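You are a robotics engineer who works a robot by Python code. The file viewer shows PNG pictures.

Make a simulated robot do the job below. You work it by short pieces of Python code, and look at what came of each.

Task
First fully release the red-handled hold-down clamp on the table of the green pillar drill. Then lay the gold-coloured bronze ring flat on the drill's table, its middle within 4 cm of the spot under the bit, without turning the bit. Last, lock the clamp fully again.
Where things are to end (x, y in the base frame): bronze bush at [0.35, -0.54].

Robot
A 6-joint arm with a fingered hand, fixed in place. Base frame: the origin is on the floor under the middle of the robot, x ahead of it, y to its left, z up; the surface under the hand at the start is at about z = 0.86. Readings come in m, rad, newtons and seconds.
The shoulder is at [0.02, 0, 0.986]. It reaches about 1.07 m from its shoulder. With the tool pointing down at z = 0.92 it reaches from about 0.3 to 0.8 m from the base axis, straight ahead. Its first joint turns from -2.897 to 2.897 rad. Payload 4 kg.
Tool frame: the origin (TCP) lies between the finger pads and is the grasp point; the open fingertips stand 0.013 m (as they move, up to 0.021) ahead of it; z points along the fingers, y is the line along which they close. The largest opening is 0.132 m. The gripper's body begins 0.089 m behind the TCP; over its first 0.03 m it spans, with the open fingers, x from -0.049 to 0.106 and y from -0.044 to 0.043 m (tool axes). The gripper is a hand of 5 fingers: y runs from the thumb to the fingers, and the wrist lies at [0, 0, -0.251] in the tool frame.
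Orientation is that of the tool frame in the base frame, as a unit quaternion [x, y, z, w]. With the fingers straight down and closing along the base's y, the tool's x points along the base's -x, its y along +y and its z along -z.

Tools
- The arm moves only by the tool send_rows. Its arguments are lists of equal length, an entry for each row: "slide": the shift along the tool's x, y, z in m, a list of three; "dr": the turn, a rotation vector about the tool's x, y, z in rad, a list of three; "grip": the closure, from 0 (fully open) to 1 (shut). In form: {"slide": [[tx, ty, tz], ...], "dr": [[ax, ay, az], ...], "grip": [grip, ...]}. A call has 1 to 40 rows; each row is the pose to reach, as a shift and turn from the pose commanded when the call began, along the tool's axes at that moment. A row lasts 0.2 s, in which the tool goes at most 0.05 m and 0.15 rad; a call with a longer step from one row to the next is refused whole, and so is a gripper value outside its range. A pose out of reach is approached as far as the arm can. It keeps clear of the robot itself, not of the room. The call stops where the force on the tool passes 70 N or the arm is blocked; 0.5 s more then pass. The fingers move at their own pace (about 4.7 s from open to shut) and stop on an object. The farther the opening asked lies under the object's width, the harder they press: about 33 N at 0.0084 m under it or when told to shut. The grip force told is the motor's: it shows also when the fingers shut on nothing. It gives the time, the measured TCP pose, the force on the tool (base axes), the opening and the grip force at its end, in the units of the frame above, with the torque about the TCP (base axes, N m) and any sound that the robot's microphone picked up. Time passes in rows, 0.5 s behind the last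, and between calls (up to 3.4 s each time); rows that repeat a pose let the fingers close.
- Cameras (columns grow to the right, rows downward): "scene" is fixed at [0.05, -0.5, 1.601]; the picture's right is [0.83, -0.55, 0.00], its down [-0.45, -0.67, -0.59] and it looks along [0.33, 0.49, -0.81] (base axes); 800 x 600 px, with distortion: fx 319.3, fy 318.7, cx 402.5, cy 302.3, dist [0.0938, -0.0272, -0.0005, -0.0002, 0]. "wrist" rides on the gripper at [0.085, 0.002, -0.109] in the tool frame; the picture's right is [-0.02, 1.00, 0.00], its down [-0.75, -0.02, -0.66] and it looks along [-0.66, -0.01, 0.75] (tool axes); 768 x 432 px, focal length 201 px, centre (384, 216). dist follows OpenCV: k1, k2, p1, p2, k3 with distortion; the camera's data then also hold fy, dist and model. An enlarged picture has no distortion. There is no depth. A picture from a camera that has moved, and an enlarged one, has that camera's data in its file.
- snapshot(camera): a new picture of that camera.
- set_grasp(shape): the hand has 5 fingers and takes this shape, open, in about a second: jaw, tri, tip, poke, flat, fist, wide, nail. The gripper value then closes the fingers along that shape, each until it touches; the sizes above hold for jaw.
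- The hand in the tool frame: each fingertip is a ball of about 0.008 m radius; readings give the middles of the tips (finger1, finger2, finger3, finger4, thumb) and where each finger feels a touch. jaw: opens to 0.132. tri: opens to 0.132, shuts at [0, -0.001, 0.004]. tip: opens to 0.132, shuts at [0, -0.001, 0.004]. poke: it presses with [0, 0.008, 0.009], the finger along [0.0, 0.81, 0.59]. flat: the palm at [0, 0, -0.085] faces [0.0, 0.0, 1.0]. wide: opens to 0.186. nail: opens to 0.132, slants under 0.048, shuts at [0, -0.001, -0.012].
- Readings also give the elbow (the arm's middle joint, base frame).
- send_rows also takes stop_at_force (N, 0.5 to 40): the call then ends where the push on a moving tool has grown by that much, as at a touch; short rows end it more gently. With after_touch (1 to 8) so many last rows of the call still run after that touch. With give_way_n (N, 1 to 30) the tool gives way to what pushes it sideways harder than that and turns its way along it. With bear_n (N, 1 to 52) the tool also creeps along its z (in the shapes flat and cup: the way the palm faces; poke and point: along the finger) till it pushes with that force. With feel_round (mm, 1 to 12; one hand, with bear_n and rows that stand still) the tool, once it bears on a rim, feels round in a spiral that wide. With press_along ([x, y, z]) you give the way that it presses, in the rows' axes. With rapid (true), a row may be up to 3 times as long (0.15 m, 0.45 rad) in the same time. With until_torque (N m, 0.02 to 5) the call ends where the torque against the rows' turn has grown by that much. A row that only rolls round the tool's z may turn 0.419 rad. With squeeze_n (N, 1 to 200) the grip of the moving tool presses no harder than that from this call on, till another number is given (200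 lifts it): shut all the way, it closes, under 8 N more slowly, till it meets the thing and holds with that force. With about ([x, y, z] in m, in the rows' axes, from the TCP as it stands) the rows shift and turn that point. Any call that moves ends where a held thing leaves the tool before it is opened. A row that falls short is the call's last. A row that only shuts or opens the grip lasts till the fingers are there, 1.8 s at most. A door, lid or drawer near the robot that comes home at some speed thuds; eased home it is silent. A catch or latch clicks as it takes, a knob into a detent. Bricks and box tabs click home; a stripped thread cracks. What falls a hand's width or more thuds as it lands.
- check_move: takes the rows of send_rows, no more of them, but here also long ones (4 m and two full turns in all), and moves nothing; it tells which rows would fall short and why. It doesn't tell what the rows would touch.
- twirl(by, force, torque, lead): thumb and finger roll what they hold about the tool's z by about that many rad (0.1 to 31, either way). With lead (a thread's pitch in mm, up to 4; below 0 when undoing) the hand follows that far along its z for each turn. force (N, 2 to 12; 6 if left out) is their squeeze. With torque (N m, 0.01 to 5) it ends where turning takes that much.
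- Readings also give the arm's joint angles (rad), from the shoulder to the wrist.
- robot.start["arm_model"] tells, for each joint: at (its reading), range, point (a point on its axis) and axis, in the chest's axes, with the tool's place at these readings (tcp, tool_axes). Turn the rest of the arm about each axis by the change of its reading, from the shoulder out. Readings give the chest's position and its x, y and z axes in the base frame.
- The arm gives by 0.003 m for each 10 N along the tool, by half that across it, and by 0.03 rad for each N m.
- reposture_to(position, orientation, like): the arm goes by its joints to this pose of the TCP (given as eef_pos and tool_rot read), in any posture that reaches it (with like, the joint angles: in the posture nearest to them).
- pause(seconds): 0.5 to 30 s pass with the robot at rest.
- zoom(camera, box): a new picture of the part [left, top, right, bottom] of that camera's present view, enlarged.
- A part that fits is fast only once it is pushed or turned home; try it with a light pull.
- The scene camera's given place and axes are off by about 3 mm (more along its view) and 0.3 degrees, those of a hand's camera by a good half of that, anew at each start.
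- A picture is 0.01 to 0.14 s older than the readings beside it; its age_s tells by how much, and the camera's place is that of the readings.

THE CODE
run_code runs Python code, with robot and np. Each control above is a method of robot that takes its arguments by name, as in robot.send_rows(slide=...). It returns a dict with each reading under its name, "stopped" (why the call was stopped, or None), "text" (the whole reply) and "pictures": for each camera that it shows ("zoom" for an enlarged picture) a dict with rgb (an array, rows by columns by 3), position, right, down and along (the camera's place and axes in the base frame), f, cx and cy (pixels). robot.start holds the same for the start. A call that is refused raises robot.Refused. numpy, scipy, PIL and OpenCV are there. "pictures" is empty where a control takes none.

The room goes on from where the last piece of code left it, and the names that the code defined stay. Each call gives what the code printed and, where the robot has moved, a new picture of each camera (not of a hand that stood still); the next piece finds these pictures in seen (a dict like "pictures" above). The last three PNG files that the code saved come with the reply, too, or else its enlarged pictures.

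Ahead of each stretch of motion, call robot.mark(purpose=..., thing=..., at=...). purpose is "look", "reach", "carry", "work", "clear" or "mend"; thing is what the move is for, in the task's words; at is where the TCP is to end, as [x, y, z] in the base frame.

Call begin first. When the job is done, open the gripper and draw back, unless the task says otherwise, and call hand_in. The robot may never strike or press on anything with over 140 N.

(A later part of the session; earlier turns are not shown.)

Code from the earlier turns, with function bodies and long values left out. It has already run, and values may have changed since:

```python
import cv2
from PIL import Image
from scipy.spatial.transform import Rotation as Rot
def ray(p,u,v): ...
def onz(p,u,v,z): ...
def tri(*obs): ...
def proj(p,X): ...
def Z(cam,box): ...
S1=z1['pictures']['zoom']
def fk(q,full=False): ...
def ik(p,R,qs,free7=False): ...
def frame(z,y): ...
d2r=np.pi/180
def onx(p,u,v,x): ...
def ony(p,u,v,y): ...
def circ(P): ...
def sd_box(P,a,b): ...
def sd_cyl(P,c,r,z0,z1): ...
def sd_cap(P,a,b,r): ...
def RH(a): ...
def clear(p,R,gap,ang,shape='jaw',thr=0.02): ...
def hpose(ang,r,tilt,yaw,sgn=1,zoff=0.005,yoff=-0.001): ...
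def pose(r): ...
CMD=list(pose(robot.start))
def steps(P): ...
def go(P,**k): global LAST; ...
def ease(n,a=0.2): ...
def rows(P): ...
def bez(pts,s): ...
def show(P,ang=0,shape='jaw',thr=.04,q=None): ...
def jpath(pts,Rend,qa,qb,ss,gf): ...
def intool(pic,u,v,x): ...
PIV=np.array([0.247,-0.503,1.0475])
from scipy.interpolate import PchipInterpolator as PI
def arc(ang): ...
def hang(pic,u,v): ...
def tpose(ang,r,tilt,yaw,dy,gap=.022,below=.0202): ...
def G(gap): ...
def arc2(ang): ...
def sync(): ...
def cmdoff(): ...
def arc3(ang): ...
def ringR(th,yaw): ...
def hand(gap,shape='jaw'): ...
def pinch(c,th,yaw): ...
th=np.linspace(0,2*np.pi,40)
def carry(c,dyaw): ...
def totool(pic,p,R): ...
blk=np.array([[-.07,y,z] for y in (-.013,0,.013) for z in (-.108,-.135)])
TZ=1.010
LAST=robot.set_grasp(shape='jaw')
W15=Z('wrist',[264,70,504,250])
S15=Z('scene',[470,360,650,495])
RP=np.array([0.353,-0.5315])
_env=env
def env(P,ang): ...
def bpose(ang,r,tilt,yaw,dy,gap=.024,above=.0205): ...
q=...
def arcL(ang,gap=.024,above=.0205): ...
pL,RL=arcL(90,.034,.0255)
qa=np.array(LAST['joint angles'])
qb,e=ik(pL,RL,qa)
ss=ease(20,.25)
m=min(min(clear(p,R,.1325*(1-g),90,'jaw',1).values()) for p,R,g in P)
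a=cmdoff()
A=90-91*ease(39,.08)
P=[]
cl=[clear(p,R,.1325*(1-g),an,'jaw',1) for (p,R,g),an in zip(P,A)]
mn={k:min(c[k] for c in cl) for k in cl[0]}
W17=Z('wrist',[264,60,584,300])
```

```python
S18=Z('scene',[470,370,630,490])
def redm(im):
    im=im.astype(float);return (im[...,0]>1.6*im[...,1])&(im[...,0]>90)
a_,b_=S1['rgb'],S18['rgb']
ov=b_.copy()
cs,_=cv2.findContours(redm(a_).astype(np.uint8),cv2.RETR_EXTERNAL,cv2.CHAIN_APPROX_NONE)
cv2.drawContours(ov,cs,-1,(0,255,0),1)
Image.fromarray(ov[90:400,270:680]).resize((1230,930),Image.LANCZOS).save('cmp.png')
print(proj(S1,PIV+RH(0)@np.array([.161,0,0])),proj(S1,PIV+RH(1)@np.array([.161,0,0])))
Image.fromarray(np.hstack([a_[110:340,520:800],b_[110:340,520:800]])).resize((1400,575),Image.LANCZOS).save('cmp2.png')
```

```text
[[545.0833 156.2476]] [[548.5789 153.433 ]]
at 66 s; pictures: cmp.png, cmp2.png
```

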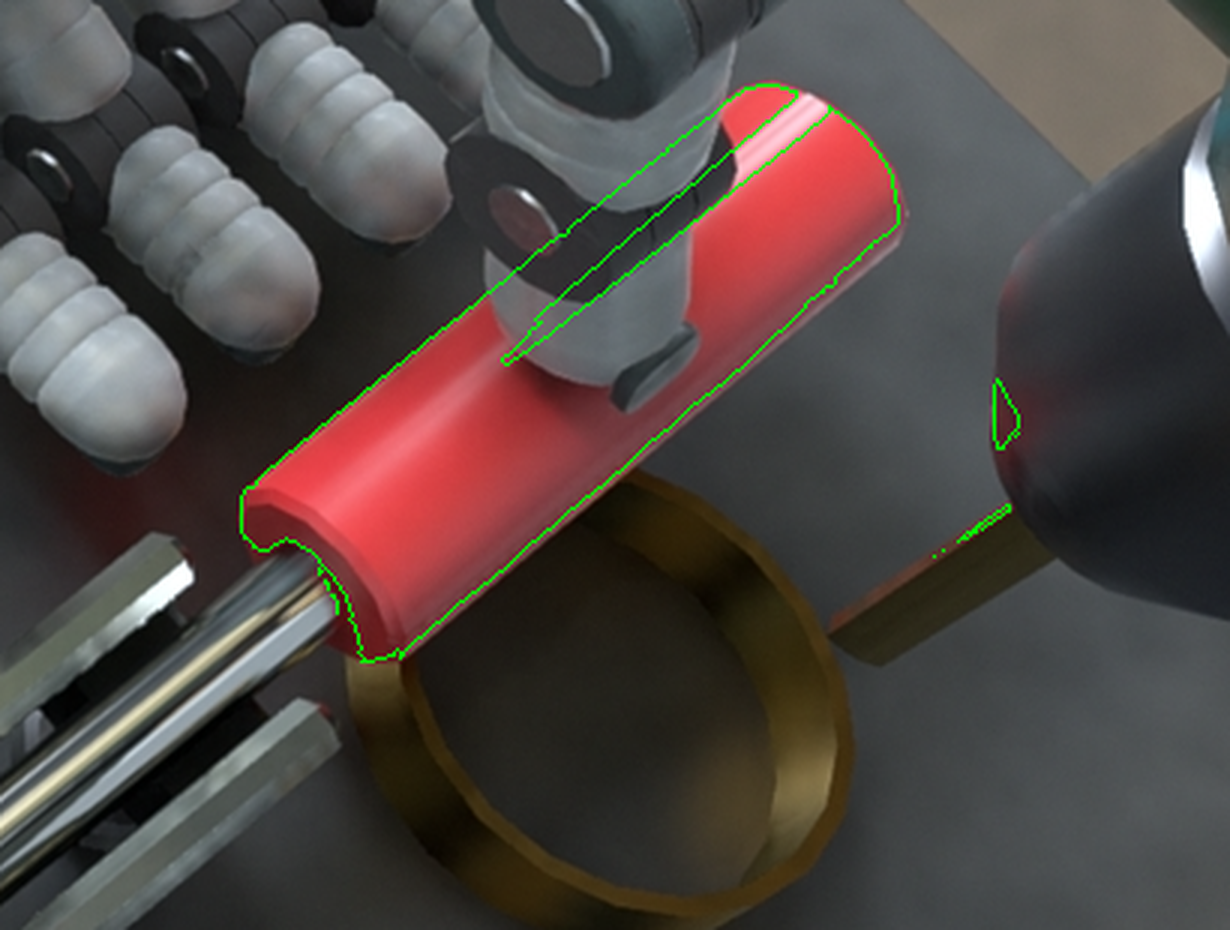

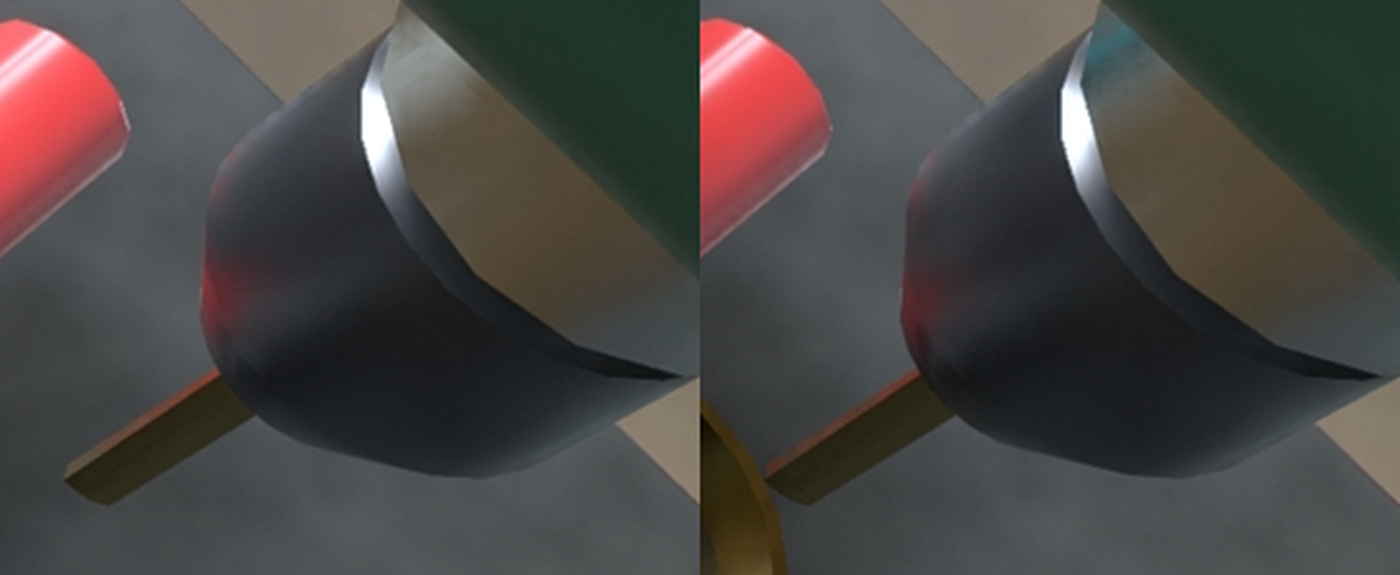

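```python
a=cmdoff();CMD[0]=CMD[0]+a
p0,R0=CMD
pe=p0-R0[:,2]*0.16
P=[(p0+(pe-p0)*s,R0,G(.024)*max(0,1-(i+1)/18)) for i,s in enumerate(ease(18,.2))]
cl=[clear(p,R,.1325*(1-g),0,'jaw',1) for (p,R,g) in P]
mn={k:min(c[k] for c in cl) for k in cl[0]};print(mn,ik(pe,R0,LAST['joint angles']))
assert min(mn['chuck'],mn['bit'],mn['ring'],mn['table'],mn['button'])>.007
robot.mark(purpose='clear',thing='red-handled hold-down clamp',at=pe.tolist())
r=go(P)
S19=Z('scene',[470,370,630,490])
ov=S19['rgb'].copy();cv2.drawContours(ov,cs,-1,(0,255,0),1)
for u,v in proj(S19,np.c_[.35+.04*np.cos(th),-.54+.04*np.sin(th),0*th+1.025]): cv2.circle(ov,(int(u),int(v)),2,(0,200,255),-1)
Image.fromarray(ov).save('final.png')
print(circ([onz(S19,u,v,1.025) for u,v in ((552,338),(535,372),(497,391),(455,382),(410,345),(527,275))]))
```

```text
vs my CMD [ 0.     -0.0002  0.0003] vs measured [ 0.0012 -0.002   0.0011]
{'table': 0.01, 'bench': 0.16, 'base': 0.13, 'bit': 0.0285, 'chuck': 0.0326, 'head': 0.0844, 'button': 0.0721, 'cover': 0.1907, 'gold': 0.2972, 'cheek': 0.0599, 'handle': 0.0028, 'carm': 0.0138, 'pad': 0.0137, 'ring': 0.0243} (array([ 0.2345,  0.1011,  0.    ,  2.0327,  1.0285,  0.4281, -2.554 ]), 4.996042397784162e-08)
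time_s: 69.7
eef_pos: [0.3674, -0.3576, 1.1472]
tool_rot: [-0.004, 0.896, -0.444, -0.007]
wrist_force: [0.1, 0.4, -0.4]
torque: [0.0, 0.0, -0.01]
finger_gap: 0.0974
finger_force: 0.2
shape: jaw
fingertips: [[0.0353, 0.0603, 0.0057], [0.0116, 0.0604, 0.0061], [-0.0118, 0.06, 0.0052], [-0.0347, 0.06, 0.0064], [0.0002, -0.0605, 0.0025]]
joint angles: [0.236, 0.101, 0.0, 2.03, 1.023, 0.433, -2.553]
elbow: [0.1039, -0.0201, 1.4323]
joints allow a turn about the tool's z of: [5.411, -0.349]
chest position: [0.0001, -0.0002, 0.9849]
chest axes: [[1.0, 0.0, 0.0], [0.0, 1.0, 0.0], [0.0, 0.0, 1.0]]
err [0.0016 0.0005 0.    ] [ 0.0049 -0.0014  0.0009]
(array([ 0.3584, -0.5239]), np.float64(0.025778595358136275))
at 70 s; pictures: scene, wrist, final.png
```

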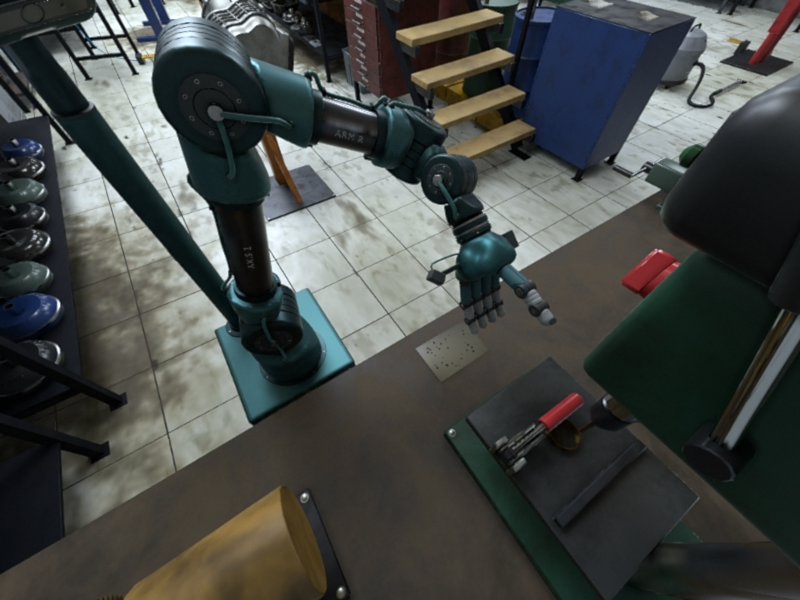

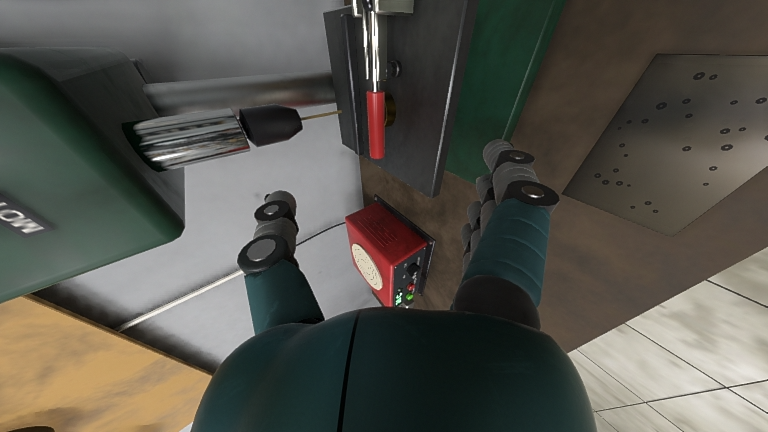

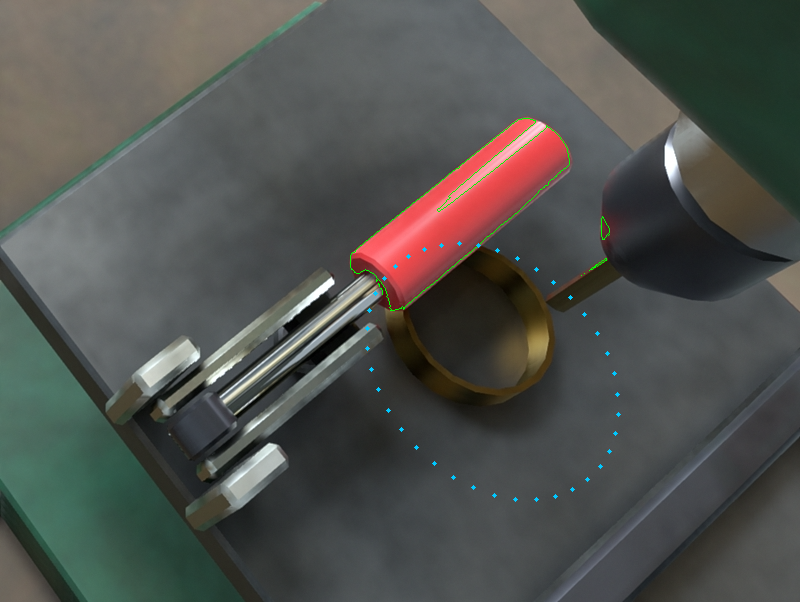

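Request:
hand_in()

```text
Handed in.
```

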